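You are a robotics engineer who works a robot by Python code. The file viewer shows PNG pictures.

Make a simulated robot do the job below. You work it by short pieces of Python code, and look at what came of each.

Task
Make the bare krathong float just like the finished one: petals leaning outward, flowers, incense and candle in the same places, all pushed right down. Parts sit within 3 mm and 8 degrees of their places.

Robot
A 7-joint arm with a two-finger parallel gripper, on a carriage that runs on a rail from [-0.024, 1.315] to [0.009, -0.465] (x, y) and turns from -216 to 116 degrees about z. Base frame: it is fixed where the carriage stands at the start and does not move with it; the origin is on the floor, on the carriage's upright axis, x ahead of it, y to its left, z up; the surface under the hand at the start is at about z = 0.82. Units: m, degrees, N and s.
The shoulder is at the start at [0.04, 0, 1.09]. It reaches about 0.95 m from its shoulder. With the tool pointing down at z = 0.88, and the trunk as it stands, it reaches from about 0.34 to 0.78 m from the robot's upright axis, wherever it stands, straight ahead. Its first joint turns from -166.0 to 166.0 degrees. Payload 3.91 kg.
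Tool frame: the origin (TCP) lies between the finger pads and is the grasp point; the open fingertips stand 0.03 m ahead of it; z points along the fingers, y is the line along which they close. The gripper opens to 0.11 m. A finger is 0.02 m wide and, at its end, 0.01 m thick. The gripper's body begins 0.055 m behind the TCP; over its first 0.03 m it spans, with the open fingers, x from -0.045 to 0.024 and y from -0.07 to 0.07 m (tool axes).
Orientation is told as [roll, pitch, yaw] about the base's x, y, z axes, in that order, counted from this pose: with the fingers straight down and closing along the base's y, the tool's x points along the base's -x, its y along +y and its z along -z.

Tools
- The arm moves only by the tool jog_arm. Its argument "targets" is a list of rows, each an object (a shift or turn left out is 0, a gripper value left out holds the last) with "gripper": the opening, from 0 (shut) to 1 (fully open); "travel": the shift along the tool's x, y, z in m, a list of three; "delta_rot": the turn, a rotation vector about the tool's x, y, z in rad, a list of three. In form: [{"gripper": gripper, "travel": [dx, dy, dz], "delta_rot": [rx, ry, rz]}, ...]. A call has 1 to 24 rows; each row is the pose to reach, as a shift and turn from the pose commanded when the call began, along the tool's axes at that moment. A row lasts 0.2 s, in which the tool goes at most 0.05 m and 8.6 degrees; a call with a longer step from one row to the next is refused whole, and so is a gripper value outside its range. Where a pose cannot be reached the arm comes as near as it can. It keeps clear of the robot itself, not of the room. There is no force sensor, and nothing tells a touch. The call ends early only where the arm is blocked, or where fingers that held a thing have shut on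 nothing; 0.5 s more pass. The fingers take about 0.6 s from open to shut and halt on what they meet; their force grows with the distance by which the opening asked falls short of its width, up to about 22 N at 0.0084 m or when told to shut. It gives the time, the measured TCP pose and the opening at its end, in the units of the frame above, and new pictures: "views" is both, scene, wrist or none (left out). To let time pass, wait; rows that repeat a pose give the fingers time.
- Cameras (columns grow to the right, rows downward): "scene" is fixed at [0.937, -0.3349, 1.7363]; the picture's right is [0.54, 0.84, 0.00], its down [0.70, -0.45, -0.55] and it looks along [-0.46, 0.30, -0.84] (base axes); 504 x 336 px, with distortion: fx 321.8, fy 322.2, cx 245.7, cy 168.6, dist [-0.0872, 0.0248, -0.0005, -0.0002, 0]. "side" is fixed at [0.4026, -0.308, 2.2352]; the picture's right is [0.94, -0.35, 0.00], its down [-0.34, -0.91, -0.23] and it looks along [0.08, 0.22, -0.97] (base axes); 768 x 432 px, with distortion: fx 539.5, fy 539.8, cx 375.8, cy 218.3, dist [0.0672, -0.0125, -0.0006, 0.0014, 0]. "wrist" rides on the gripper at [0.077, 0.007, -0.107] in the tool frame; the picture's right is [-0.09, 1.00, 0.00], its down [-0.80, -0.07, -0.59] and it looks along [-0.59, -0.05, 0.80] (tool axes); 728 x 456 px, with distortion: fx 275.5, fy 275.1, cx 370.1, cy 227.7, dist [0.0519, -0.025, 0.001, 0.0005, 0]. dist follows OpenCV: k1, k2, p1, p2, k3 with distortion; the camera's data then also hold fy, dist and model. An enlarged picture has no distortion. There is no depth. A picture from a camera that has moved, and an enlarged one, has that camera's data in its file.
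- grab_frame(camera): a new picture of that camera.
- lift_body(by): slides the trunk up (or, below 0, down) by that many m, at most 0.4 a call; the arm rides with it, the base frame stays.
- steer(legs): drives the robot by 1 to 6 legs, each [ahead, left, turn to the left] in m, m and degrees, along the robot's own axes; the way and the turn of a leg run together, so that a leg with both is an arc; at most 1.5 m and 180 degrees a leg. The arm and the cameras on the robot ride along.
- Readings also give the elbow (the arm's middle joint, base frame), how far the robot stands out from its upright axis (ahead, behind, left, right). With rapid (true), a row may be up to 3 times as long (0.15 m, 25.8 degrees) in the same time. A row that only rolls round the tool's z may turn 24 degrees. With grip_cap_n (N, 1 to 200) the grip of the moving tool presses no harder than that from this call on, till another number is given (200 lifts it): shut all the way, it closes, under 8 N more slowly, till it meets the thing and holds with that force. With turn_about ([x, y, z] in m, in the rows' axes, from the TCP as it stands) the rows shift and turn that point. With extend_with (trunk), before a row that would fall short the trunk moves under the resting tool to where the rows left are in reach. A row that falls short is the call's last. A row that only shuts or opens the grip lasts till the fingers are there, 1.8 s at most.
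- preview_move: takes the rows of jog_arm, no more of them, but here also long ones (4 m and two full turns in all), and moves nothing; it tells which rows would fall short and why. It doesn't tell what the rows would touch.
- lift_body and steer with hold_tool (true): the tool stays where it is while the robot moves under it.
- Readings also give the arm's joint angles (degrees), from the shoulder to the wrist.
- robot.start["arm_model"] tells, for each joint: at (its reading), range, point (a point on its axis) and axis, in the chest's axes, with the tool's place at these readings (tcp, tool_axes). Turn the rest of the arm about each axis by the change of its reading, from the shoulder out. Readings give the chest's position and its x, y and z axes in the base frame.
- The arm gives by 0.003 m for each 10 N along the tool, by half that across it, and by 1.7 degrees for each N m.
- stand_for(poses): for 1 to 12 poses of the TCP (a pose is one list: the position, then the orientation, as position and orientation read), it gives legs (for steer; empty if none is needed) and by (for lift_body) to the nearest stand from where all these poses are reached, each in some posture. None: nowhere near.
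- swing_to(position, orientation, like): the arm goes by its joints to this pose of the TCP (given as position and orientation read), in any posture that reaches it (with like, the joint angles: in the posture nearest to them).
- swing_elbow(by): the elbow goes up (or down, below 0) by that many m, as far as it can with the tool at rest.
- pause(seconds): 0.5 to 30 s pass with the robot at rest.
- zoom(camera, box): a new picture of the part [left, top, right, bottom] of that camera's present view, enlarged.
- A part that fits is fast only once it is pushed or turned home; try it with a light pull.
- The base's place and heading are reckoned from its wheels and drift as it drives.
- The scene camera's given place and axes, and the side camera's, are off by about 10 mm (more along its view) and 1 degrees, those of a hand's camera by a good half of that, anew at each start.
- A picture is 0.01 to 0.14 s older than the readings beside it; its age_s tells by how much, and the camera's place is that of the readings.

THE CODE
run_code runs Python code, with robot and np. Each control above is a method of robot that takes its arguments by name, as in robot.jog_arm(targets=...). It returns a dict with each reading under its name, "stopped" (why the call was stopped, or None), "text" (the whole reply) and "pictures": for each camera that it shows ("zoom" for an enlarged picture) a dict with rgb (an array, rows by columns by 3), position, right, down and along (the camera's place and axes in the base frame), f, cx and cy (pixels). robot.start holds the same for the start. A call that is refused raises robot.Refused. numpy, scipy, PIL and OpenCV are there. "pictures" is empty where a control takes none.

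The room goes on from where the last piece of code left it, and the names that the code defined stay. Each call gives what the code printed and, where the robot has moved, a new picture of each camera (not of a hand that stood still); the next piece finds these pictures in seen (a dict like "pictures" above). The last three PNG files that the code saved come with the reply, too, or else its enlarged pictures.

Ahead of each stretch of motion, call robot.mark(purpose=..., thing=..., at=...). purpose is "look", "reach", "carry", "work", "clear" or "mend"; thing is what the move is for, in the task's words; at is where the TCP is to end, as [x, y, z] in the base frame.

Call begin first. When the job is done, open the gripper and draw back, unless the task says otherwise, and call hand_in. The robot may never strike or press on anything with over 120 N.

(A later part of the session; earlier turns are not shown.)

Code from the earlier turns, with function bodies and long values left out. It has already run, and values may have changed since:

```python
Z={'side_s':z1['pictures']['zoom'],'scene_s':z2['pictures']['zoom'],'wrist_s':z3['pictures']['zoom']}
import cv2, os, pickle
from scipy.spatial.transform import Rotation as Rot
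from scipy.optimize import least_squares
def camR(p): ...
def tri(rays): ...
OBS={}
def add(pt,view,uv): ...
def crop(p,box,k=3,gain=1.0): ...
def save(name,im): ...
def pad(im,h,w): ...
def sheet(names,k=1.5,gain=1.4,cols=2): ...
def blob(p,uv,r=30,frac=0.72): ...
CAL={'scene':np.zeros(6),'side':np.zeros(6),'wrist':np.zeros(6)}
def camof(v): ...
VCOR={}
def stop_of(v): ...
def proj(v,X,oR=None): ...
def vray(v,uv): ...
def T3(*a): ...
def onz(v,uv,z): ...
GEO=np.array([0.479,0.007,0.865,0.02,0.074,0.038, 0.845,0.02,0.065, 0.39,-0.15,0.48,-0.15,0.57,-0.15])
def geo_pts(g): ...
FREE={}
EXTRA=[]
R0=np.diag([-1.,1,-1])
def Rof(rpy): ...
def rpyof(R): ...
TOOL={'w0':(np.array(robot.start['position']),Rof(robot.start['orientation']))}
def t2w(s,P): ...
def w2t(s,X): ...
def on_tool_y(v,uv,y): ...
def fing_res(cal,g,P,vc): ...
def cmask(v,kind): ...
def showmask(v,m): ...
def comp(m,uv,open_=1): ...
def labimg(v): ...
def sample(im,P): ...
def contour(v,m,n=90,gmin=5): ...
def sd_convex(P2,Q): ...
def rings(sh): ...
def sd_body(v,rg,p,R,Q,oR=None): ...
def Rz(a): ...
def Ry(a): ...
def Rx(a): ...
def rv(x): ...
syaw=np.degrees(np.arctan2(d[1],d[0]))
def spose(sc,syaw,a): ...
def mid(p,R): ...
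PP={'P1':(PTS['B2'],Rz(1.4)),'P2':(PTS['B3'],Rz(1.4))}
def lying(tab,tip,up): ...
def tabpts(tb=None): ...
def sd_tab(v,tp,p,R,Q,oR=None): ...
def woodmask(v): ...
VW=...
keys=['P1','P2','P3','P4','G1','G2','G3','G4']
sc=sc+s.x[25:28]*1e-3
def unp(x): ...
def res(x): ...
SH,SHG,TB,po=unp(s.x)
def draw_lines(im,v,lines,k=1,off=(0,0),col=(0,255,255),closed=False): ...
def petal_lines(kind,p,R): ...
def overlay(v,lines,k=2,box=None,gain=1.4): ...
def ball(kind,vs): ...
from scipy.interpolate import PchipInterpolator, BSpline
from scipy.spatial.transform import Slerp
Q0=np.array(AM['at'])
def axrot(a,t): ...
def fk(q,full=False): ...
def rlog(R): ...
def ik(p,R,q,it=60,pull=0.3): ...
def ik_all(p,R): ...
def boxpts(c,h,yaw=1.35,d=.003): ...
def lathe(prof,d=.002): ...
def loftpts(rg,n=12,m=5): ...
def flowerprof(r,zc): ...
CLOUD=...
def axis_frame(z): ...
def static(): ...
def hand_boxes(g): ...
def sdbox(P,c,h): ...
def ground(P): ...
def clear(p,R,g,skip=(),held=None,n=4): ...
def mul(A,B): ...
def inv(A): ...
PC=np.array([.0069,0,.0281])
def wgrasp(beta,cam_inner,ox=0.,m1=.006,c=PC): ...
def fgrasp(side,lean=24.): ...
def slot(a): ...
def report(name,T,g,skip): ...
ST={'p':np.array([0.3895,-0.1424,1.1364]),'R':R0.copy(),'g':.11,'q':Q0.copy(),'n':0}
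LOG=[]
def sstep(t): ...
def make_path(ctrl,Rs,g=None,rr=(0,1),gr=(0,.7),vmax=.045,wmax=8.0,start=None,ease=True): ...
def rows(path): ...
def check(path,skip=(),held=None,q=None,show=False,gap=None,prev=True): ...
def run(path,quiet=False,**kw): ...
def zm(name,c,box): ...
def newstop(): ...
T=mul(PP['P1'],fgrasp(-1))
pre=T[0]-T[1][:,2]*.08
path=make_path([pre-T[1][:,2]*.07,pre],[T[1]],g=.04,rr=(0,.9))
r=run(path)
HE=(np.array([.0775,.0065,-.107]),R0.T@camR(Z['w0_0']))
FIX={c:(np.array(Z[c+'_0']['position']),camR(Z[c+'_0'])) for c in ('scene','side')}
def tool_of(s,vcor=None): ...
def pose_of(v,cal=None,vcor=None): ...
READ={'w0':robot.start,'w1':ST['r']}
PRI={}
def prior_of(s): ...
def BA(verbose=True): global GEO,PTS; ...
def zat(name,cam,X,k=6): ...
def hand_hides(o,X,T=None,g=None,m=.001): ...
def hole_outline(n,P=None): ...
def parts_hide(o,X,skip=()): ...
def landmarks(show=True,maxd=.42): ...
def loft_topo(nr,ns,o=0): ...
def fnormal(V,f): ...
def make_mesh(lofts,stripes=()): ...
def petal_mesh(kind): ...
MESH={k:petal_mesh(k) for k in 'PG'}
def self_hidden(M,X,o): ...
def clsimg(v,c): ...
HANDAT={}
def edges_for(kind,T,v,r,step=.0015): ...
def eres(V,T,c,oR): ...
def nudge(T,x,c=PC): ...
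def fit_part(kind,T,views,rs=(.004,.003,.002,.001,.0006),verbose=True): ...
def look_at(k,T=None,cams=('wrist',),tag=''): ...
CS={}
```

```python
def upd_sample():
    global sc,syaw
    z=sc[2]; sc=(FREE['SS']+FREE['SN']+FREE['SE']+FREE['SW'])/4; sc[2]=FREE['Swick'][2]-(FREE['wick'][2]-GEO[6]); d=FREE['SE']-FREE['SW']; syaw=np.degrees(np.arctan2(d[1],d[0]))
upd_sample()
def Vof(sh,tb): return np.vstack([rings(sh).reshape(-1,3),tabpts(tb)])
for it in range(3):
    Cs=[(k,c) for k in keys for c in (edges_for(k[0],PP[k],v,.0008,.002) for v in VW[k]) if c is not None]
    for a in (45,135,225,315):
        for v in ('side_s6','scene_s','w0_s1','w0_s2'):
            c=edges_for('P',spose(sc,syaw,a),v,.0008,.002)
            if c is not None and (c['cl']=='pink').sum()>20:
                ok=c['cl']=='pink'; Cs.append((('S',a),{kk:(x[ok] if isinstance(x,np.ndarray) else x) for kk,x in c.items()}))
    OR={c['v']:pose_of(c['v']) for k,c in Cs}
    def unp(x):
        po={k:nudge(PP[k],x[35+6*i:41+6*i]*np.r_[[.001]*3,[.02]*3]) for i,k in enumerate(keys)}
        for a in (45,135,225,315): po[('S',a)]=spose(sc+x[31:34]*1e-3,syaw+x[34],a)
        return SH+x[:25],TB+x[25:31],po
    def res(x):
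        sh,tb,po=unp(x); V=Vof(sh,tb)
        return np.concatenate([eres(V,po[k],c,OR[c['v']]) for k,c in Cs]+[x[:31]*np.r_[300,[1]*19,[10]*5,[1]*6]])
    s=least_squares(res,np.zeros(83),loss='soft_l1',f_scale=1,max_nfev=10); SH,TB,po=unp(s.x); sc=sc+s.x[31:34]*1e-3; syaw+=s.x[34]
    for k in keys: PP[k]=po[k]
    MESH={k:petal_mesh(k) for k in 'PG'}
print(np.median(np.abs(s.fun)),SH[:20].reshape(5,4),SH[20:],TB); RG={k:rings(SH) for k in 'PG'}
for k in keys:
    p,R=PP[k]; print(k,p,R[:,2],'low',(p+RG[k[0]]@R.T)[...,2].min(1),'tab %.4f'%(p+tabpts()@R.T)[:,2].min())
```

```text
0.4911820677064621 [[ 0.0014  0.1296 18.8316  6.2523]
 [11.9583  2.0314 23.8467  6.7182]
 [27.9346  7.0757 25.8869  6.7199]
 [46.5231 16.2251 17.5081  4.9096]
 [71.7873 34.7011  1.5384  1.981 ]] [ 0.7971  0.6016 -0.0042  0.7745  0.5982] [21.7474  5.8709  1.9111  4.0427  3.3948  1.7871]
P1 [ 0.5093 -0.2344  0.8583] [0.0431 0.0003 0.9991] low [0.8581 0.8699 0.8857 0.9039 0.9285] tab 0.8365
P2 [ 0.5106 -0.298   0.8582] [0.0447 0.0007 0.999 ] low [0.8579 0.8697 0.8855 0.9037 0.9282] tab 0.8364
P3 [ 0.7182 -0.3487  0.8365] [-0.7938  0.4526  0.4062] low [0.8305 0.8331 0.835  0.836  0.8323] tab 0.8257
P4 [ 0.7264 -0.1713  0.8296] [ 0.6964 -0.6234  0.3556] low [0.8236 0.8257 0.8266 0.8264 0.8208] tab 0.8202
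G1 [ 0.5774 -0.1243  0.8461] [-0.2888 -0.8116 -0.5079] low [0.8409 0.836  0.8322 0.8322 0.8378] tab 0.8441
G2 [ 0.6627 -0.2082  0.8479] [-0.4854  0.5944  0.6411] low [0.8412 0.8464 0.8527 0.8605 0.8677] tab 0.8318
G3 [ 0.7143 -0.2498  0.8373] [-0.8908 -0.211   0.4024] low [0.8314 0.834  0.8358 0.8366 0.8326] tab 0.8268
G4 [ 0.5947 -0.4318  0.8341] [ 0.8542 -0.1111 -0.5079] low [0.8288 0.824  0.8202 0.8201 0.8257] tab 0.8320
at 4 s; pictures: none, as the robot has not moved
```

```python
ZT,ZM=.8202,.8320; PC[:]=[.00707,0,.02795]
for k in 'OV': PP[k]=(PP[k][0]+[-.0005,0,.002],PP[k][1])
PP['C']=(PTS['A4'],np.eye(3)); PP['I']=(PTS['A2'],np.eye(3)); STAT=static()
def grip(g,**kw): return run([(ST['p'],ST['R'],g)],**kw)
T=mul(PP['P1'],fgrasp(-1,23.))
path=make_path([T[0]],[T[1]],g=.028,gr=(0,1),vmax=.025); check(path,['P1']); print(clear(*T,.028))
run(path); grip(0.)
s=newstop(); READ[s]=ST['r']; landmarks(False)
vs=look_at('P1',cams=('wrist','scene','side')); print(vs)
```

```text
6 rows; end q [  24.   52.    3.   79.  -12.   73. -107.] max dq [0. 0. 2. 3. 1. 4. 0.] min|q6| 73
[(8.3, 'tip-', 'rackB', 5), (30.1, 'tip+', 'P2', 5), (30.7, 'tip-', 'ground', 5), (35.2, 'tip-', 'G1', 5), (57.9, 'fing-', 'rackC', 3), (72.9, 'fing-', 'G2', 2)]
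every row is in reach
[(5.6, 'fing-', 'P1'), (8.3, 'tip-', 'rackB'), (30.1, 'tip+', 'P2'), (30.7, 'tip-', 'ground')]
t 5.2 read-cmd mm [ 0.3  0.4 -0.6] deg [ 0.26 -0.06  0.07] fk-cmd [ 0.3  1.2 -0.2] gap 0.0268 q [  28.   53.   10.   79.  -17.   74. -103.] trunk 0.055
t 5.8 read-cmd mm [-0.8  0.9  0.1] deg [0.36 0.24 0.07] fk-cmd [-0.   1.2 -0.4] gap 0.0138 q [  28.   53.   10.   79.  -17.   74. -103.] trunk 0.055
w2 cam in cmd tool [  77.9    6.7 -105.7] [-0.2  -0.4  -0.15]
[('A1', [-7.9, -8.1], 0.92), ('A3', [-5.3, -10.1], 0.93), ('C2', [-9.5, -5.0], 1.0), ('C3', [-15.0, -8.5], 1.01)]
['w2_P1', 'scene_w2P1', 'side_w2P1']
at 6 s; pictures: scene, wrist, side, 062_zoom.png, 063_zoom.png, 064_zoom.png
```

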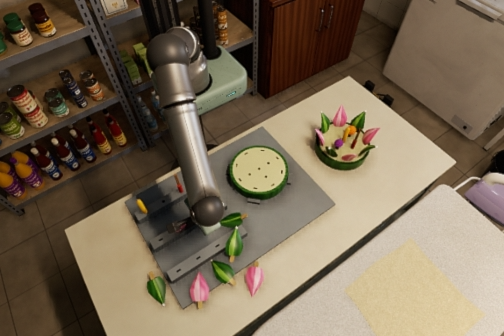

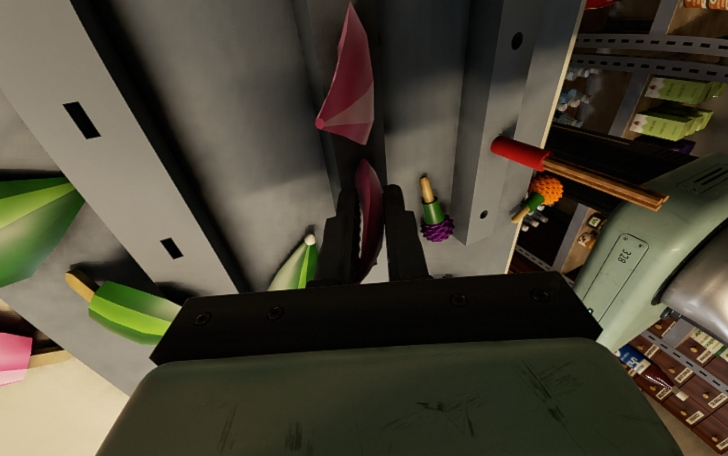

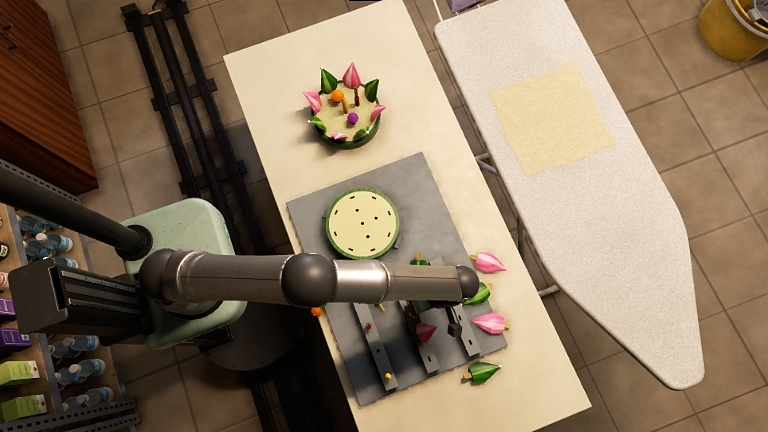

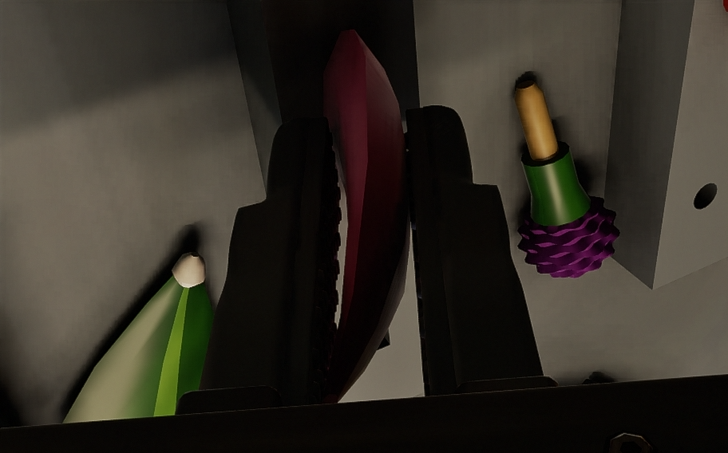

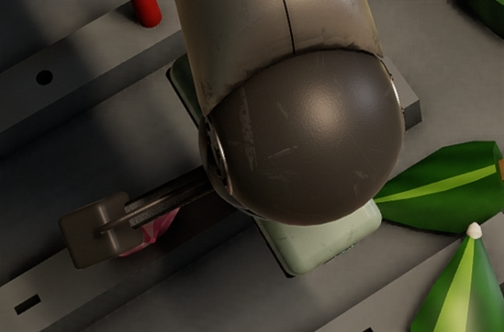

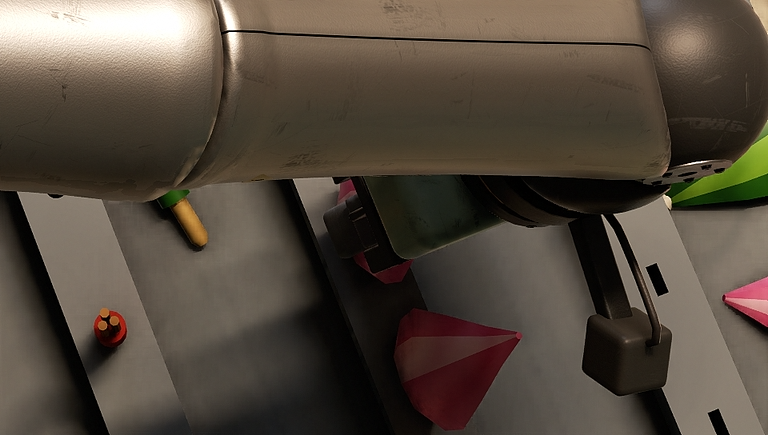

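```python
def localize(s=None):
    s=s or ST['s']; it=[(n,v,uv) for n,o in OBS.items() for v,uv in o.items() if stop_of(v)==s and n in PTS]; pr=prior_of(s)
    def res(x):
        oR=pose_of(s+'_0',None,{s:x}); return np.concatenate([(proj(v,PTS[n],oR)[0]-uv)/max(.5,Z[v]['f']/1200) for n,v,uv in it]+[(x-pr)/np.array([.0006]*3+[.002]*3)])
    r=least_squares(res,pr,x_scale=.001,loss='soft_l1',f_scale=2); VCOR[s]=r.x; print('loc',len(it),'marks: true-cmd',(r.x[:3]*1000).round(2),np.degrees(r.x[3:]).round(2),'prior',(pr[:3]*1000).round(1),np.degrees(pr[3:]).round(2),'maxres %.1f'%np.abs(r.fun).max())
def tiny(): save('t.png',np.zeros((8,8,3),np.uint8))
def halt(show=False,maxd=.42):
    s=newstop(); landmarks(show,maxd); localize(); 
    return s
def dpose(A,B):
    d=mul(inv(B),A); return 'dp %s rot %s'%((d[0]*1000).round(2),np.degrees(rlog(d[1])).round(2))
localize(); HANDAT['w2_P1']=(tool_of('w2'),.0138)
T1,_=fit_part('P',PP['P1'],['w2_P1'],(.002,.0015,.001,.0006)); print(dpose(T1,PP['P1']))
HELD=('P1',mul(inv(tool_of('w2')),T1)); save('a.png',overlay('w2_P1',petal_lines('P',*T1),1.5,gain=2))
def put_pose(S,h): return mul((S[0]+[0,0,h],S[1]),inv(HELD[1]))
T=put_pose(slot(45),.022+.008); up=np.array([0,0,1.])
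p1=make_path([ST['p']+T1[1][:,2]*.028],[ST['R']],vmax=.016)
p2=make_path([p1[-1][0]+up*.07,(p1[-1][0]+T[0])/2+up*.06,T[0]+up*.05,T[0]],[T[1]],rr=(.1,.9),start=p1[-1]); check(p2,['P1'],HELD,gap=.014)
robot.mark(purpose='carry',thing='pink petal',at=put_pose(slot(45),0)[0].tolist())
run(p1[:-1]+p2); halt(True)
vs=look_at('P1',mul(tool_of(ST['s']),HELD[1]),('wrist','scene','side'))
```

```text
loc 4 marks: true-cmd [-0.72  1.11  0.51] [ 0.29  0.19 -0.01] prior [-0.3  0.4 -0.2] [0.22 0.12 0.03] maxres 1.3
  fit [('w2_P1', '44/115', 0.41)]
dp [-0.33  0.45 -2.24] rot [-0.06 -2.21  0.31]
12 rows; end q [ -11.   42.    5.   90.  -17.   71. -112.] max dq [4. 3. 1. 3. 1. 2. 2.] min|q6| 71
[(8.3, 'HELD', 'float', 11), (18.4, 'HELD', 'rackB', 0), (24.1, 'HELD', 'P2', 0), (36.2, 'tip-', 'P2', 0), (40.2, 'tip-', 'float', 11), (44.5, 'HELD', 'ground', 0)]
every row is in reach
t 9.2 read-cmd mm [ 1.7  0.9 -2.7] deg [-0.11 -0.1  -0.01] fk-cmd [-0.1 -0.  -2.5] gap 0.0138 q [   1.   45.   22.   90.  -28.   74. -103.] trunk 0.055
w3 cam in cmd tool [  77.8    5.7 -104.6] [-0.04  0.08  0.02]
miss s45 None
[('s0', [-6.0, 7.8], 1.0), ('s135', [-2.8, 10.6], 1.0), ('s180', [-1.8, 9.8], 0.99), ('s225', [-1.8, 8.5], 0.99), ('s270', [-3.0, 7.1], 0.99), ('s315', [-5.0, 6.9], 1.0), ('hC', [-3.5, 8.7], 1.0), ('hE', [-4.5, 8.2], 1.0), ('hS', [-3.4, 8.0], 0.99)]
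loc 9 marks: true-cmd [-0.79 -1.77 -1.6 ] [-0.1  -0.06 -0.05] prior [ 0.3  0.1 -1.5] [-0.06 -0.04 -0.02] maxres 3.2
at 9 s; pictures: scene, wrist, side, a.png, l.png
```

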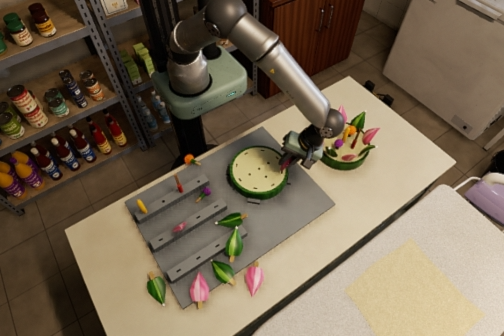

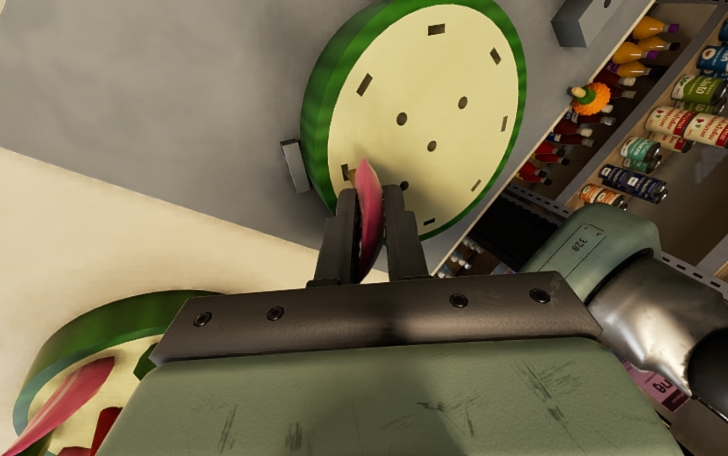

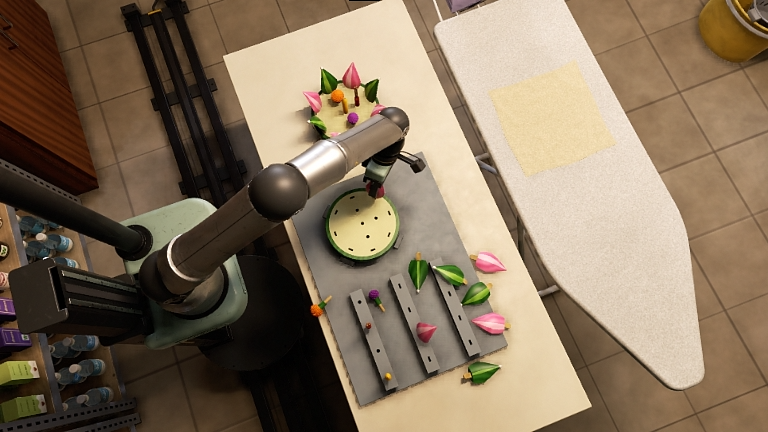

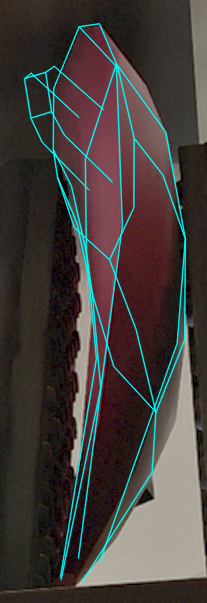

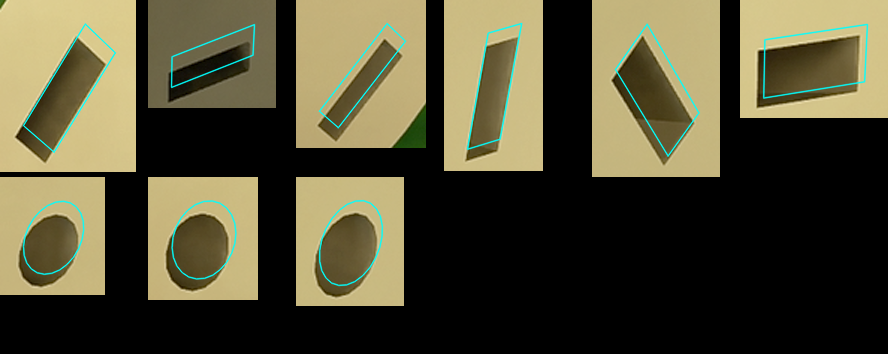

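```python
def prior_of(s):
    if s not in PRI:
        r=READ[s]; p,R=TOOL[s]; f=fk(np.array(r['joint angles'])); cR=camR(Z[s+'_0'])@HE[1].T
        E=np.array([np.r_[np.array(r['position'])-p,rlog(Rof(r['orientation'])@R.T)],np.r_[f[0]-p,rlog(f[1]@R.T)],np.r_[np.array(Z[s+'_0']['position'])-(p+R@HE[0]),rlog(cR@R.T)]])
        PRI[s]=np.average(E,0,weights=[1,3,1])
    return PRI[s]
PRI.clear(); BA()
for v in vs: HANDAT[v]=(tool_of('w3'),.0138)
T0=mul(tool_of('w3'),HELD[1])
T1,_=fit_part('P',T0,vs,(.003,.002,.0015,.001,.0006)); print(dpose(T1,T0)); print('to slot',dpose(T1,slot(45)))
def show_fit(k,T,vs,hole=None,name='a.png'):
    L=(petal_lines(k[0],*T) if k[0] in 'PG' else part_lines(k,T))+([np.r_[hole_outline(hole),hole_outline(hole)[:1]]] if hole else [])
    save(name,sheet([overlay(v,L,1.3 if camof(v)=='wrist' else 2.4,gain=1.6) for v in vs],cols=len(vs)))
show_fit('P1',T1,vs,'s45')
for s in ('w0','w1','w2','w3'): print(s,'true-fk',dpose(tool_of(s),fk(np.array(READ[s]['joint angles']))))
```

```text
cost 14.4 238 wrist [ 0.     -0.0036 -0.0078 -0.0047 -0.0035  0.0136] sd [0.0004 0.0004 0.0007 0.0012 0.0013 0.0016]
GEO [ 0.4744  0.0134  0.8709  0.0202  0.0748  0.0379  0.8569  0.0198  0.0639  0.3983 -0.1728  0.508  -0.1706  0.6178 -0.1684]
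sd [0.0004 0.0003 0.0006 0.0018 0.0001 0.0001 0.0006 0.0018 0.0001 0.0003 0.0003 0.0003 0.0003 0.0004 0.0004]
big {}
w0 [-0.76  0.41  0.57] [ 0.02 -0.   -0.01]
w1 [ 0.72 -0.11 -0.94] [-0.19 -0.02  0.1 ]
w2 [-0.23  0.9  -0.41] [0.38 0.21 0.02]
w3 [ 0.13 -0.14 -2.48] [-0.11 -0.05 -0.04]
  fit [('w3_P1', '37/112', 0.84), ('scene_w3P1', '42/48', 0.96), ('side_w3P1', '72/79', 0.42)]
dp [ 0.27 -0.41  1.43] rot [0.53 0.2  0.35]
to slot dp [-1.4  -1.22 30.24] rot [0.42 0.24 0.39]
w0 true-fk dp [ 0.05  0.06 -0.  ] rot [-0.01  0.   -0.01]
w1 true-fk dp [0.18 0.05 0.4 ] rot [-0.02 -0.01 -0.04]
w2 true-fk dp [0.26 0.19 0.07] rot [-0.02 -0.04  0.06]
w3 true-fk dp [ 0.25 -0.07 -0.09] rot [-0.    0.03 -0.05]
at 9 s; pictures: a.png
```

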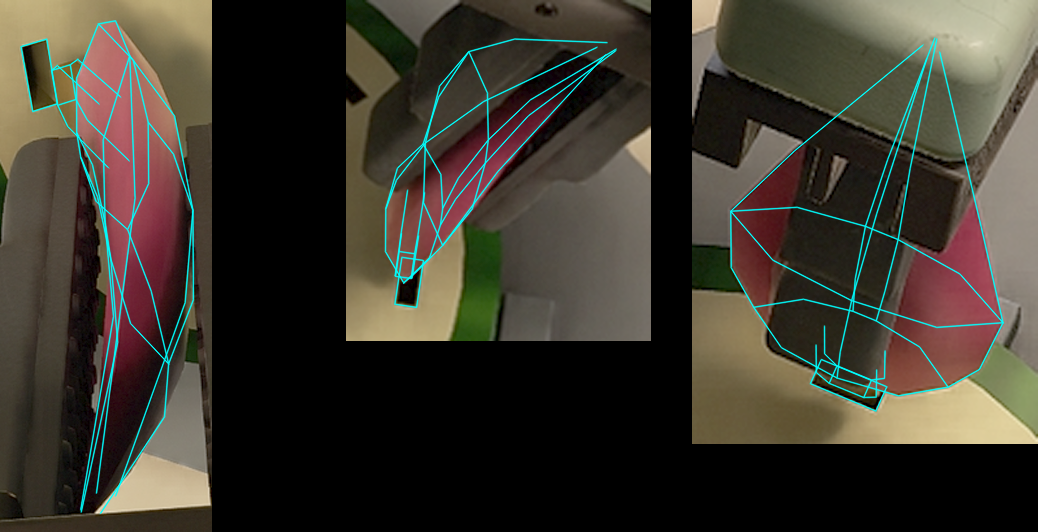

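```python
def cmd_for(T):
    c=VCOR[ST['s']]; return (T[0]-c[:3],rv(c[3:]).T@T[1])
def measure(S,hole,cams=('wrist','scene','side'),rs=(.002,.0015,.001,.0006),show=True):
    global HELD
    k=HELD[0]; A=tool_of(ST['s']); T0=mul(A,HELD[1]); vs=look_at(k,T0,cams); T1,Cs=fit_part(k[0],T0,vs,rs)
    print('in-hand change',dpose(T1,T0)); HELD=(k,mul(inv(A),T1)); ST['vs']=vs
    if S is not None: print('to place',dpose(T1,S),'tab end',(S[1].T@(T1[0]-T1[1][:,2]*.022-S[0])*1000).round(2))
    if show: show_fit(k,T1,vs,hole)
    else: tiny()
    return T1
HELD=('P1',mul(inv(tool_of('w3')),T1))
T=cmd_for(put_pose(slot(45),.0235))
run(make_path([T[0]],[T[1]],vmax=.008)); halt(); T1=measure(slot(45),'s45')
```

```text
t 10.1 read-cmd mm [-0.5  0.8 -0.1] deg [-0.27 -0.06 -0.22] fk-cmd [ 0.  -0.2 -1.5] gap 0.0138 q [   1.   45.   22.   90.  -28.   73. -102.] trunk 0.055
w4 cam in cmd tool [  77.6    7.5 -105.1] [-0.13  0.07  0.27]
miss s45 None
[('s0', [-2.2, 3.3], 1.01), ('s135', [2.1, 5.0], 1.01), ('s180', [2.8, 3.1], 1.0), ('s225', [2.0, 1.0], 1.0), ('s270', [0.3, -0.1], 1.0), ('s315', [-1.6, 0.8], 1.01), ('hC', [0.6, 3.1], 1.0), ('hE', [-0.7, 3.2], 1.01), ('hN', [0.2, 4.8], 0.99), ('hS', [0.3, 1.7], 1.0)]
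loc 10 marks: true-cmd [-0.41 -0.58 -1.51] [-0.23 -0.06 -0.21] prior [-0.3 -0.2 -1.2] [-0.26 -0.06 -0.24] maxres 0.6
  fit [('w4_P1', '33/111', 0.85), ('scene_w4P1', '44/49', 1.02), ('side_w4P1', '63/73', 0.41)]
in-hand change dp [ 0.01  0.21 -0.18] rot [ 0.32  0.02 -0.45]
to place dp [-0.74  0.29 24.32] rot [ 0.23  0.1  -0.61] tab end [-0.78  0.38  2.32]
at 10 s; pictures: scene, wrist, side, a.png
```

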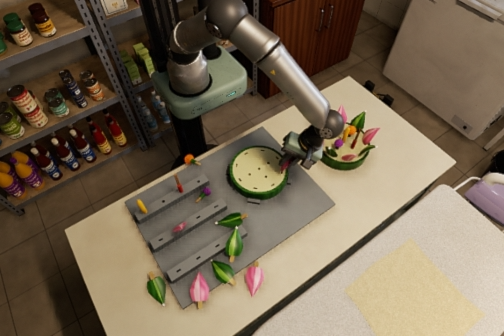

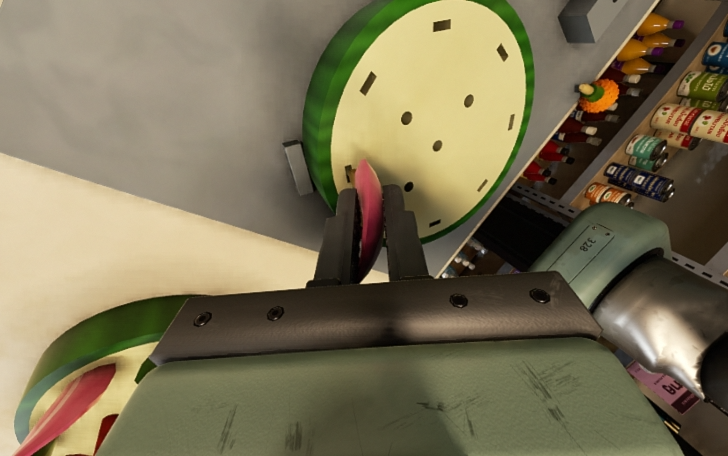

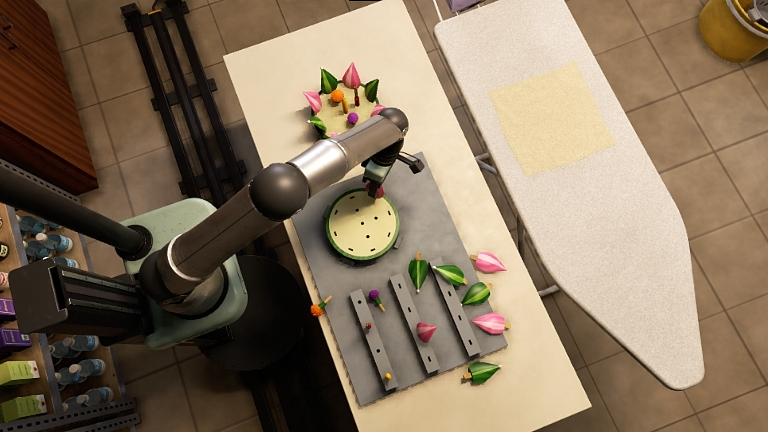

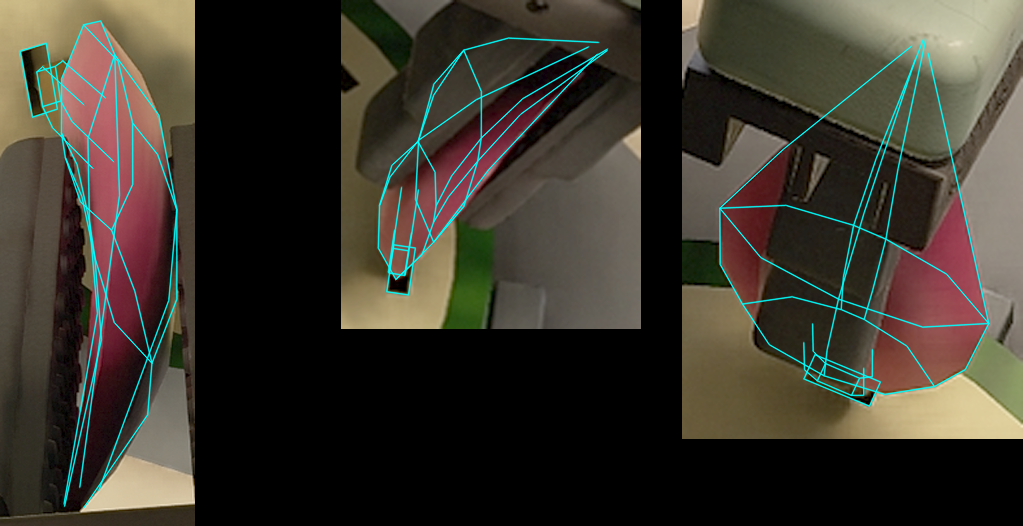

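```python
def down(S,hs,**kw): return run([(*cmd_for(put_pose(S,h/1000)),ST['g']) for h in hs],**kw)
S=slot(45); down(S,[23.3,21,18,16]); halt(); T1=measure(S,'s45')
d=mul(inv(S),T1)
if d[0][2]<.0185:
    robot.mark(purpose='work',thing='pink petal, pushed right down',at=put_pose(S,0)[0].tolist())
    down(S,[12,7,3,0,-2]); halt(); T1=measure(S,'s45')
```

```text
t 11.2 read-cmd mm [-0.6 -2.2 -0.2] deg [ 0.03 -0.03 -0.03] fk-cmd [-1.3 -0.5 -0.4] gap 0.0138 q [   1.   45.   22.   91.  -29.   72. -102.] trunk 0.055
w5 cam in cmd tool [  78.7    8.6 -105.5] [ 0.14 -0.01 -0.01]
[('s0', [-7.1, -0.9], 1.01), ('s135', [-5.3, 1.0], 1.0), ('s180', [-4.0, 0.3], 1.0), ('s225', [-3.8, -0.7], 1.0), ('s270', [-4.6, -2.2], 1.01), ('s315', [-6.4, -2.3], 1.01), ('hC', [-5.3, -0.2], 1.01), ('hE', [-6.1, -0.6], 1.01), ('hN', [-5.9, 0.6], 0.99), ('hS', [-5.0, -1.0], 1.01)]
loc 10 marks: true-cmd [-1.3  -0.89 -0.15] [ 0.09 -0.01 -0.05] prior [-1.  -1.3 -0.4] [ 0.08 -0.01 -0.05] maxres 0.6
  fit [('w5_P1', '40/110', 0.69), ('scene_w5P1', '42/48', 0.97), ('side_w5P1', '63/71', 0.43)]
in-hand change dp [ 0.11 -0.28  0.4 ] rot [-0.54  0.15  0.13]
to place dp [-0.57  0.29 17.69] rot [-0.29 -0.05  0.28] tab end [-0.55  0.18 -4.31]
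t 12.5 read-cmd mm [1.2 1.2 1.8] deg [-0.35  0.08  0.25] fk-cmd [0.3 1.  1.8] gap 0.0138 q [   0.   48.   22.   90.  -29.   71. -102.] trunk 0.055
w6 cam in cmd tool [  77.8    7.8 -107.6] [-0.12  0.16 -0.11]
miss s45 None
miss hN None
[('s0', [-9.5, 1.6], 0.98), ('s135', [-12.4, 0.4], 0.97), ('s180', [-14.3, 1.3], 0.98), ('s225', [-17.3, 3.4], 0.98), ('s270', [-18.2, 5.9], 0.97), ('s315', [-14.4, 5.7], 0.97), ('hC', [-11.9, 0.9], 0.98), ('hE', [-10.7, 1.1], 0.99), ('hS', [-14.4, 2.8], 0.98)]
loc 9 marks: true-cmd [-0.61 -0.69  1.69] [-0.26 -0.02  0.24] prior [0.3 0.7 1.6] [-0.28  0.    0.26] maxres 2.3
  fit [('w6_P1', '26/117', 1.8), ('scene_w6P1', '28/45', 0.37), ('side_w6P1', '58/64', 0.49)]
in-hand change dp [ 0.85  0.3  -0.24] rot [ 1.17 -1.06 -0.  ]
to place dp [ 1.29 -0.33 -0.33] rot [ 0.91 -0.81  0.29] tab end [  1.59   0.02 -22.32]
at 13 s; pictures: scene, wrist, side, a.png
```

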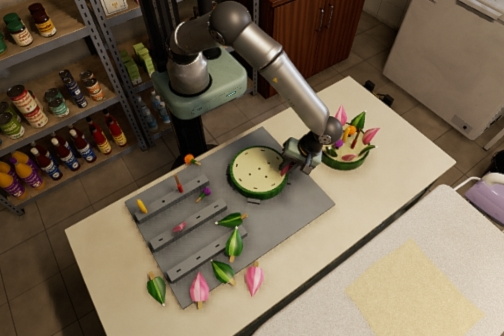

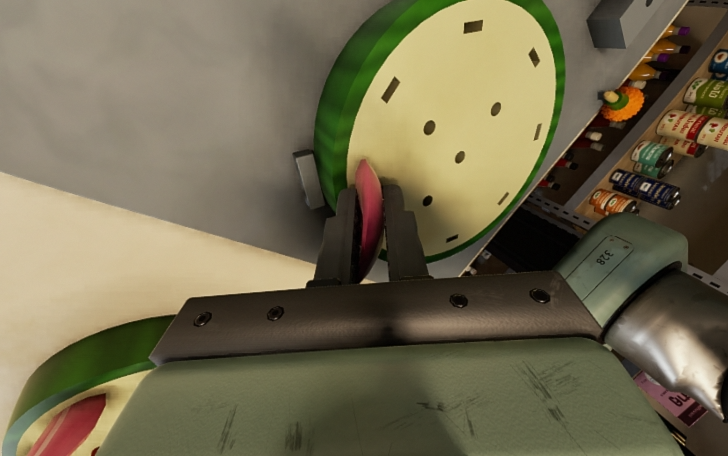

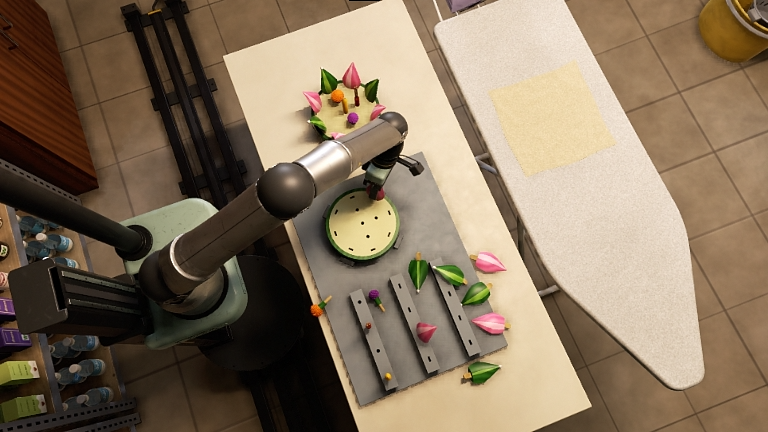

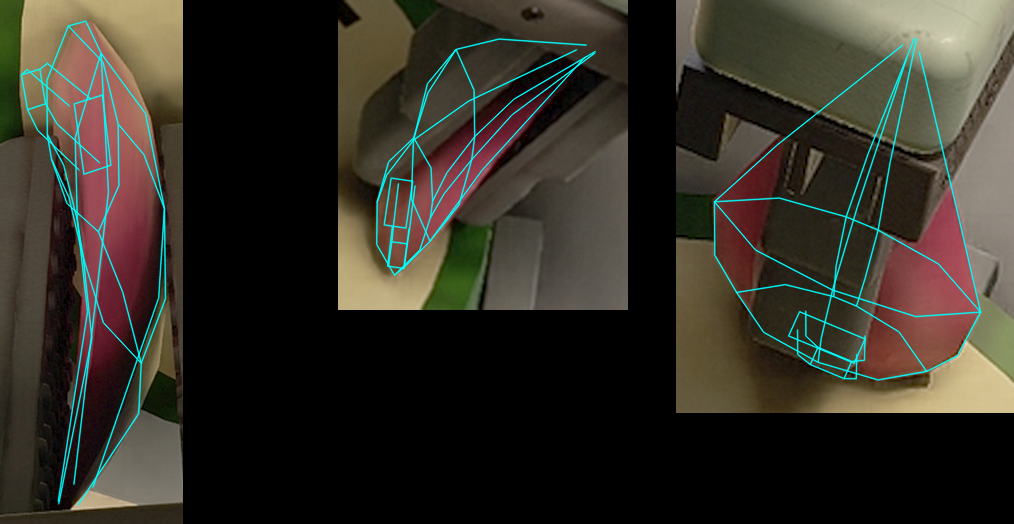

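```python
for n in OBS:
    for v in [v for v in OBS[n] if stop_of(v)=='w6']: OBS[n].pop(v)
BA(); GEO0=GEO.copy(); OBS0={n:dict(o) for n,o in OBS.items()}
FN=[n for n in geo_pts(GEO) if n[0] in 'sh']
def fixed_marks(tag):
    out=[]
    for cam,k in (('side',5.4),('scene',5.5)):
        v='%s_f%s'%(cam,tag); zat(v,cam,GEO[:3],k); o=pose_of(v)[0]
        for n in FN:
            X=PTS[n]
            if n in USED or hand_hides(o,hole_outline(n)).any() or parts_hide(o,X): continue
            O=proj(v,hole_outline(n)); uv=proj(v,X)[0]; A=cv2.contourArea(O.astype(np.float32)); c=blob(Z[v],uv,int(np.abs(O-uv).max()+12),.66)
            if c is not None and .8<c[2]/A<1.2: out.append((n,v,c[:2]))
    return out
USED={'s45'}
def localize(s=None,fixed=True,tilt=False):
    s=s or ST['s']; it=[(n,v,uv) for n,o in OBS.items() for v,uv in o.items() if stop_of(v)==s and n in PTS]; pr=prior_of(s); nw=len(it)
    if fixed: it+=fixed_marks(s)
    c=GEO[:3].copy(); FO={cam:pose_of(cam+'_0') for cam in('scene','side')}
    def res(x):
        oR=pose_of(s+'_0',None,{s:x[:6]}); Rf=rv(x[9:12]); P=lambda n:c+x[6:9]+Rf@(PTS[n]-c) if n in FN else PTS[n]; e=1e-2 if tilt else 1e-6
        return np.concatenate([(proj(v,P(n),FO.get(camof(v),oR))[0]-uv)/(max(.5,Z[v]['f']/1200) if camof(v)=='wrist' else .5) for n,v,uv in it]+[(x[:6]-pr)/np.array([.0004]*3+[.001]*3),x[6:]/np.array([.003,.003,e,e*10,e*10,.03])])
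    r=least_squares(res,np.r_[pr,np.zeros(6)],x_scale=.001,loss='soft_l1',f_scale=2); x=r.x; VCOR[s]=x[:6]
    print('loc %d+%d marks: true-cmd'%(nw,len(it)-nw),(x[:3]*1000).round(1),np.degrees(x[3:6]).round(2),'-prior',((x[:3]-pr[:3])*1000).round(1),'maxres %.1f'%np.abs(r.fun).max(),'| float moved',(x[6:9]*1000).round(2),np.degrees(x[9:]).round(2))
    if not tilt:
        GEO[:2]+=x[6:8]; GEO[3]+=x[11]; PTS.update(geo_pts(GEO)); STAT['float']=STAT['float']+np.r_[x[6:8],0]
def landmarks(show=False,maxd=.42):
    s=ST['s']; READ[s]=ST['r']; VCOR[s]=prior_of(s); o=pose_of(s+'_0')[0]; got=[]
    for n,X in geo_pts(GEO).items():
        d=np.linalg.norm(o-X)
        if n in USED or d>maxd or (o-X)[2]/d<.3 or hand_hides(o,hole_outline(n)).any() or parts_hide(o,X): continue
        v=s+'_'+n
        if zat(v,'wrist',X,np.clip(d*18,3,6)) is None: continue
        O=proj(v,hole_outline(n)); uv=proj(v,X)[0]; M=cv2.moments(O.astype(np.float32)); c0=np.array([M['m10'],M['m01']])/M['m00']; c=blob(Z[v],uv,int(np.abs(O-uv).max()+22),.8)
        if c is not None and .88<c[2]/M['m00']<1.1: add(n,v,c[:2]-c0+uv); got.append(n)
    return got
def newstop():
    ST['n']+=1; s='w%d'%ST['n']; Z[s+'_0']=robot.grab_frame(camera='wrist')['pictures']['wrist']; TOOL[s]=(ST['p'].copy(),ST['R'].copy()); ST['s']=s; READ[s]=ST['r']; VCOR[s]=prior_of(s)
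    if HELD: PP[HELD[0]]=mul(tool_of(s),HELD[1])
    for v in Z:
        for kk in [kk for kk in Z[v] if kk.startswith('_m') or kk=='_lab']: del Z[v][kk]
    return s
def halt(**kw): s=newstop(); landmarks(); localize(**kw); tiny(); return s
halt(); S=slot(45); T1=measure(S,'s45',show=False)
run([(ST['p']+up*.002,ST['R'],0),(ST['p']+up*.0045,ST['R'],0)]); halt(tilt=True); T1=measure(S,'s45')
```

```text
cost 16.9 290 wrist [ 0.0001 -0.0037 -0.0078 -0.0049 -0.0037  0.0136] sd [0.0003 0.0004 0.0007 0.001  0.0011 0.0013]
GEO [ 0.4745  0.0134  0.871   0.0198  0.0748  0.0379  0.8569  0.0195  0.0639  0.3983 -0.1728  0.5081 -0.1706  0.6178 -0.1685]
sd [0.0003 0.0003 0.0006 0.0015 0.0001 0.0001 0.0006 0.0016 0.0001 0.0003 0.0003 0.0003 0.0003 0.0004 0.0004]
big {}
w2 [-0.22  0.9  -0.4 ] [0.37 0.21 0.02]
w3 [ 0.23 -0.16 -2.46] [-0.12 -0.05 -0.05]
w4 [-0.29 -0.56 -1.45] [-0.24 -0.06 -0.21]
w5 [-1.19 -0.9  -0.15] [ 0.09 -0.01 -0.06]
loc 9+21 marks: true-cmd [ 0.1 -0.1  1.7] [-0.28 -0.01  0.25] -prior [-0.3 -0.8  0.1] maxres 2.1 | float moved [ 0.58  0.51 -0.  ] [-0.    0.    0.02]
  fit [('w7_P1', '28/122', 1.88), ('scene_w7P1', '38/48', 0.94), ('side_w7P1', '57/71', 1.15)]
in-hand change dp [-0.28  1.16 -1.6 ] rot [ 1.27 -0.56 -1.92]
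to place dp [ 1.05  0.85 -1.92] rot [ 2.19 -1.33 -1.62] tab end [  1.57   1.68 -23.9 ]
t 13.2 read-cmd mm [ 0.6  0.3 -1.5] deg [-0.13 -0.27  0.15] fk-cmd [-0.2  0.6  0.5] gap 0.0138 q [   0.   47.   22.   90.  -29.   71. -102.] trunk 0.055
loc 9+21 marks: true-cmd [-0.1 -0.1 -0. ] [-0.09 -0.24  0.23] -prior [ 0.1 -0.5 -0.1] maxres 1.2 | float moved [ 0.08  0.11 -0.2 ] [-0.02  0.01 -0.02]
  fit [('w8_P1', '32/111', 0.41), ('scene_w8P1', '41/44', 0.51), ('side_w8P1', '64/73', 0.45)]
in-hand change dp [-0.64 -1.08  1.56] rot [-1.87  1.54  1.73]
to place dp [ 0.46 -0.14  2.25] rot [ 0.3  -0.09  0.1 ] tab end [  0.49  -0.02 -19.75]
at 13 s; pictures: scene, wrist, side, t.png, a.png
```

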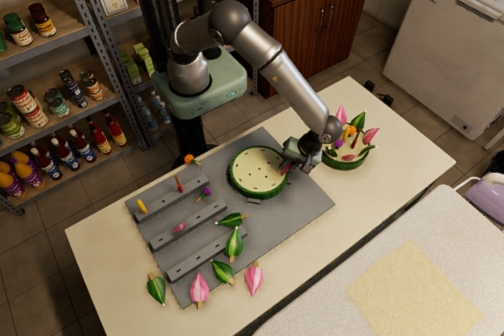

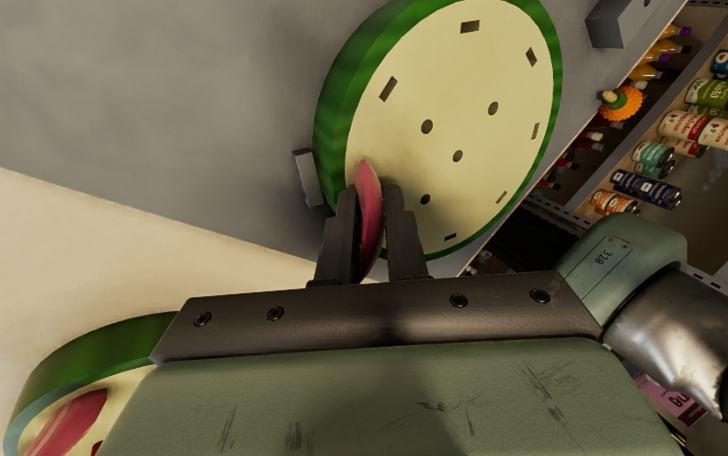

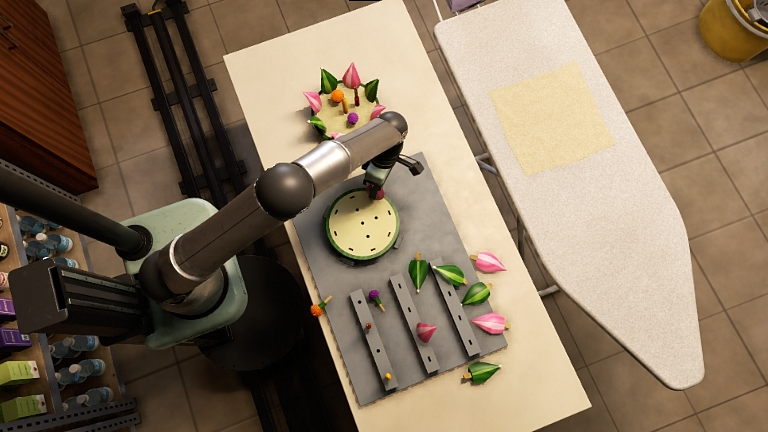

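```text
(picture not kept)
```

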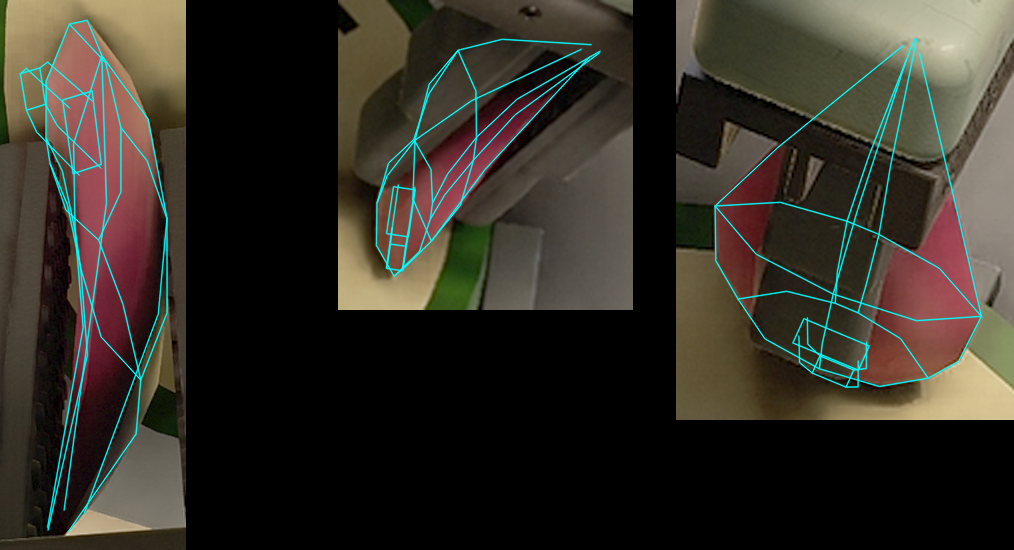

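```python
robot.mark(purpose='work',thing='pink petal, lifted clear and pressed home again',at=put_pose(slot(45),0)[0].tolist())
down(slot(45),[8,17,23,25]); halt(); T1=measure(slot(45),'s45',show=False)
down(slot(45),[23.5,21,17,12,8,6]); halt(); T1=measure(slot(45),'s45',show=False)
```

```text
t 14.5 read-cmd mm [ 0.3 -0.5  0.3] deg [ 0.07 -0.05 -0.05] fk-cmd [ 1.1 -0.1  0.7] gap 0.0138 q [   1.   45.   22.   90.  -28.   74. -103.] trunk 0.055
loc 10+22 marks: true-cmd [ 1.1 -0.4  0.7] [ 0.11 -0.01 -0.02] -prior [0.1 0.1 0.2] maxres 0.5 | float moved [ 0.77  0.76 -0.  ] [-0.   -0.   -0.04]
  fit [('w9_P1', '33/112', 0.63), ('scene_w9P1', '44/48', 0.88), ('side_w9P1', '70/74', 0.42)]
in-hand change dp [0.1  0.02 0.  ] rot [ 0.08 -0.09 -0.14]
to place dp [-0.37 -0.71 25.72] rot [ 0.38 -0.07 -0.35] tab end [-0.34 -0.57  3.72]
t 16.0 read-cmd mm [0.6 0.5 0.2] deg [ 0.32 -0.18 -0.  ] fk-cmd [-0.  -0.2  0.7] gap 0.0138 q [   0.   46.   22.   91.  -29.   71. -102.] trunk 0.055
loc 9+21 marks: true-cmd [-0.  -0.6  0.6] [ 0.29 -0.28  0.09] -prior [ 0.3 -0.2  0. ] maxres 0.7 | float moved [ 0.03  0.03 -0.  ] [ 0.   -0.   -0.03]
  fit [('w10_P1', '33/109', 0.52), ('scene_w10P1', '43/47', 0.54), ('side_w10P1', '64/72', 0.4)]
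in-hand change dp [-0.08 -0.17  0.11] rot [-0.5   0.16  0.53]
to place dp [-0.79  0.55  5.99] rot [-0.57 -0.16  0.68] tab end [ -0.73   0.33 -16.01]
at 16 s; pictures: scene, wrist, side, t.png
```

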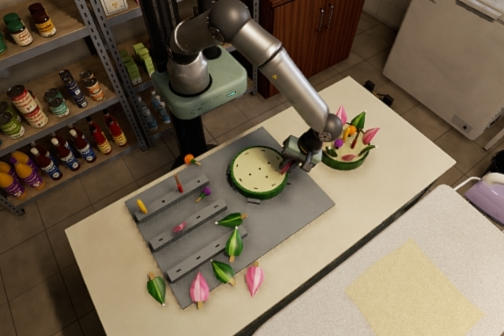

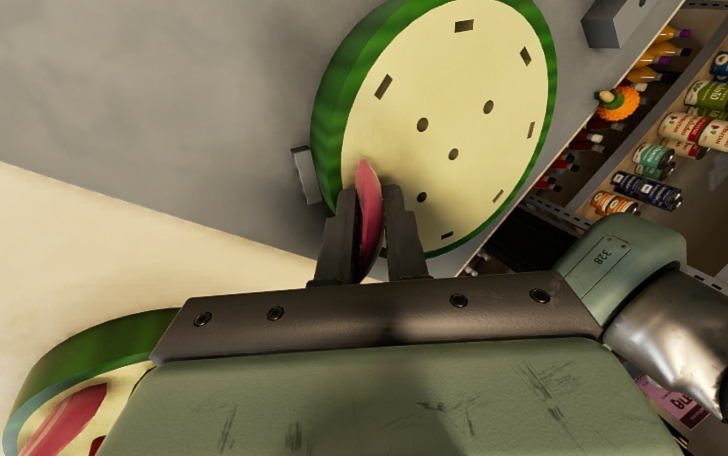

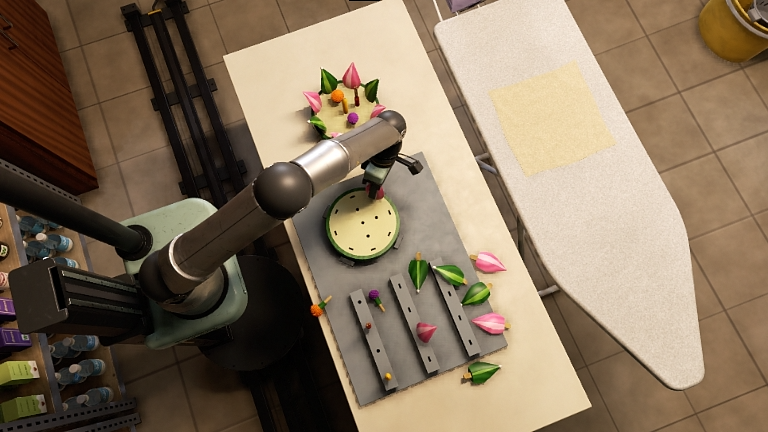

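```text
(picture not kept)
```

```python
HK=HELD
run([(ST['p']-up*d/1000+Rz(46)[:,0]*.0004,ST['R'],0) for d in (3,6,8.5,10.5)]); halt(tilt=True); print('rigid',dpose(mul(tool_of(ST['s']),HK[1]),slot(45))); T1=measure(slot(45),'s45')
```

```text
t 17.0 read-cmd mm [ 0.6 -1.6  4.5] deg [-0.11  0.38  0.29] fk-cmd [ 1.5 -0.2  4.3] gap 0.0138 q [  -0.   48.   22.   90.  -30.   71. -102.] trunk 0.055
loc 9+21 marks: true-cmd [ 0.7 -0.7  4.4] [-0.14  0.28  0.15] -prior [-0.4 -0.   0.1] maxres 1.0 | float moved [-0.    0.02 -0.19] [-0.07  0.13  0.01]
rigid dp [-0.53 -0.02 -0.59] rot [-0.46  0.54  0.74]
  fit [('w11_P1', '27/111', 0.85), ('scene_w11P1', '39/47', 0.54), ('side_w11P1', '61/74', 0.46)]
in-hand change dp [ 0.08 -0.04  0.14] rot [-0.14 -0.02 -0.23]
to place dp [-0.44 -0.07 -0.45] rot [-0.6   0.52  0.51] tab end [ -0.64  -0.3  -22.45]
at 17 s; pictures: scene, wrist, side, t.png, a.png
```

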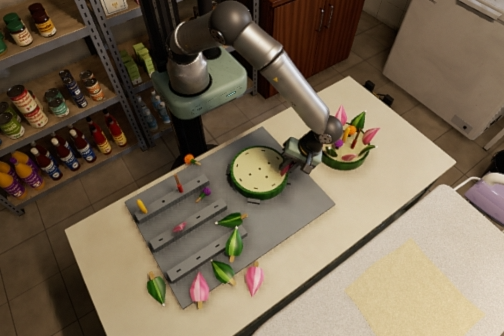

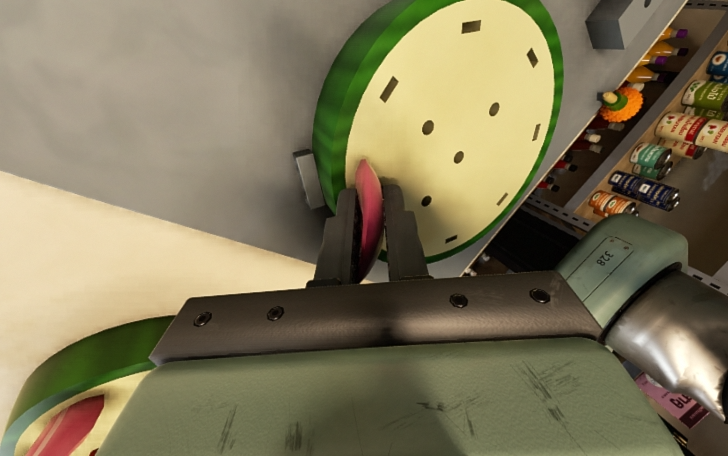

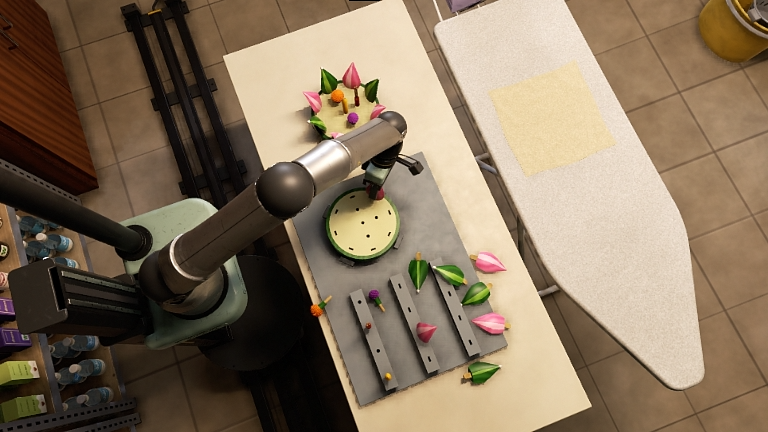

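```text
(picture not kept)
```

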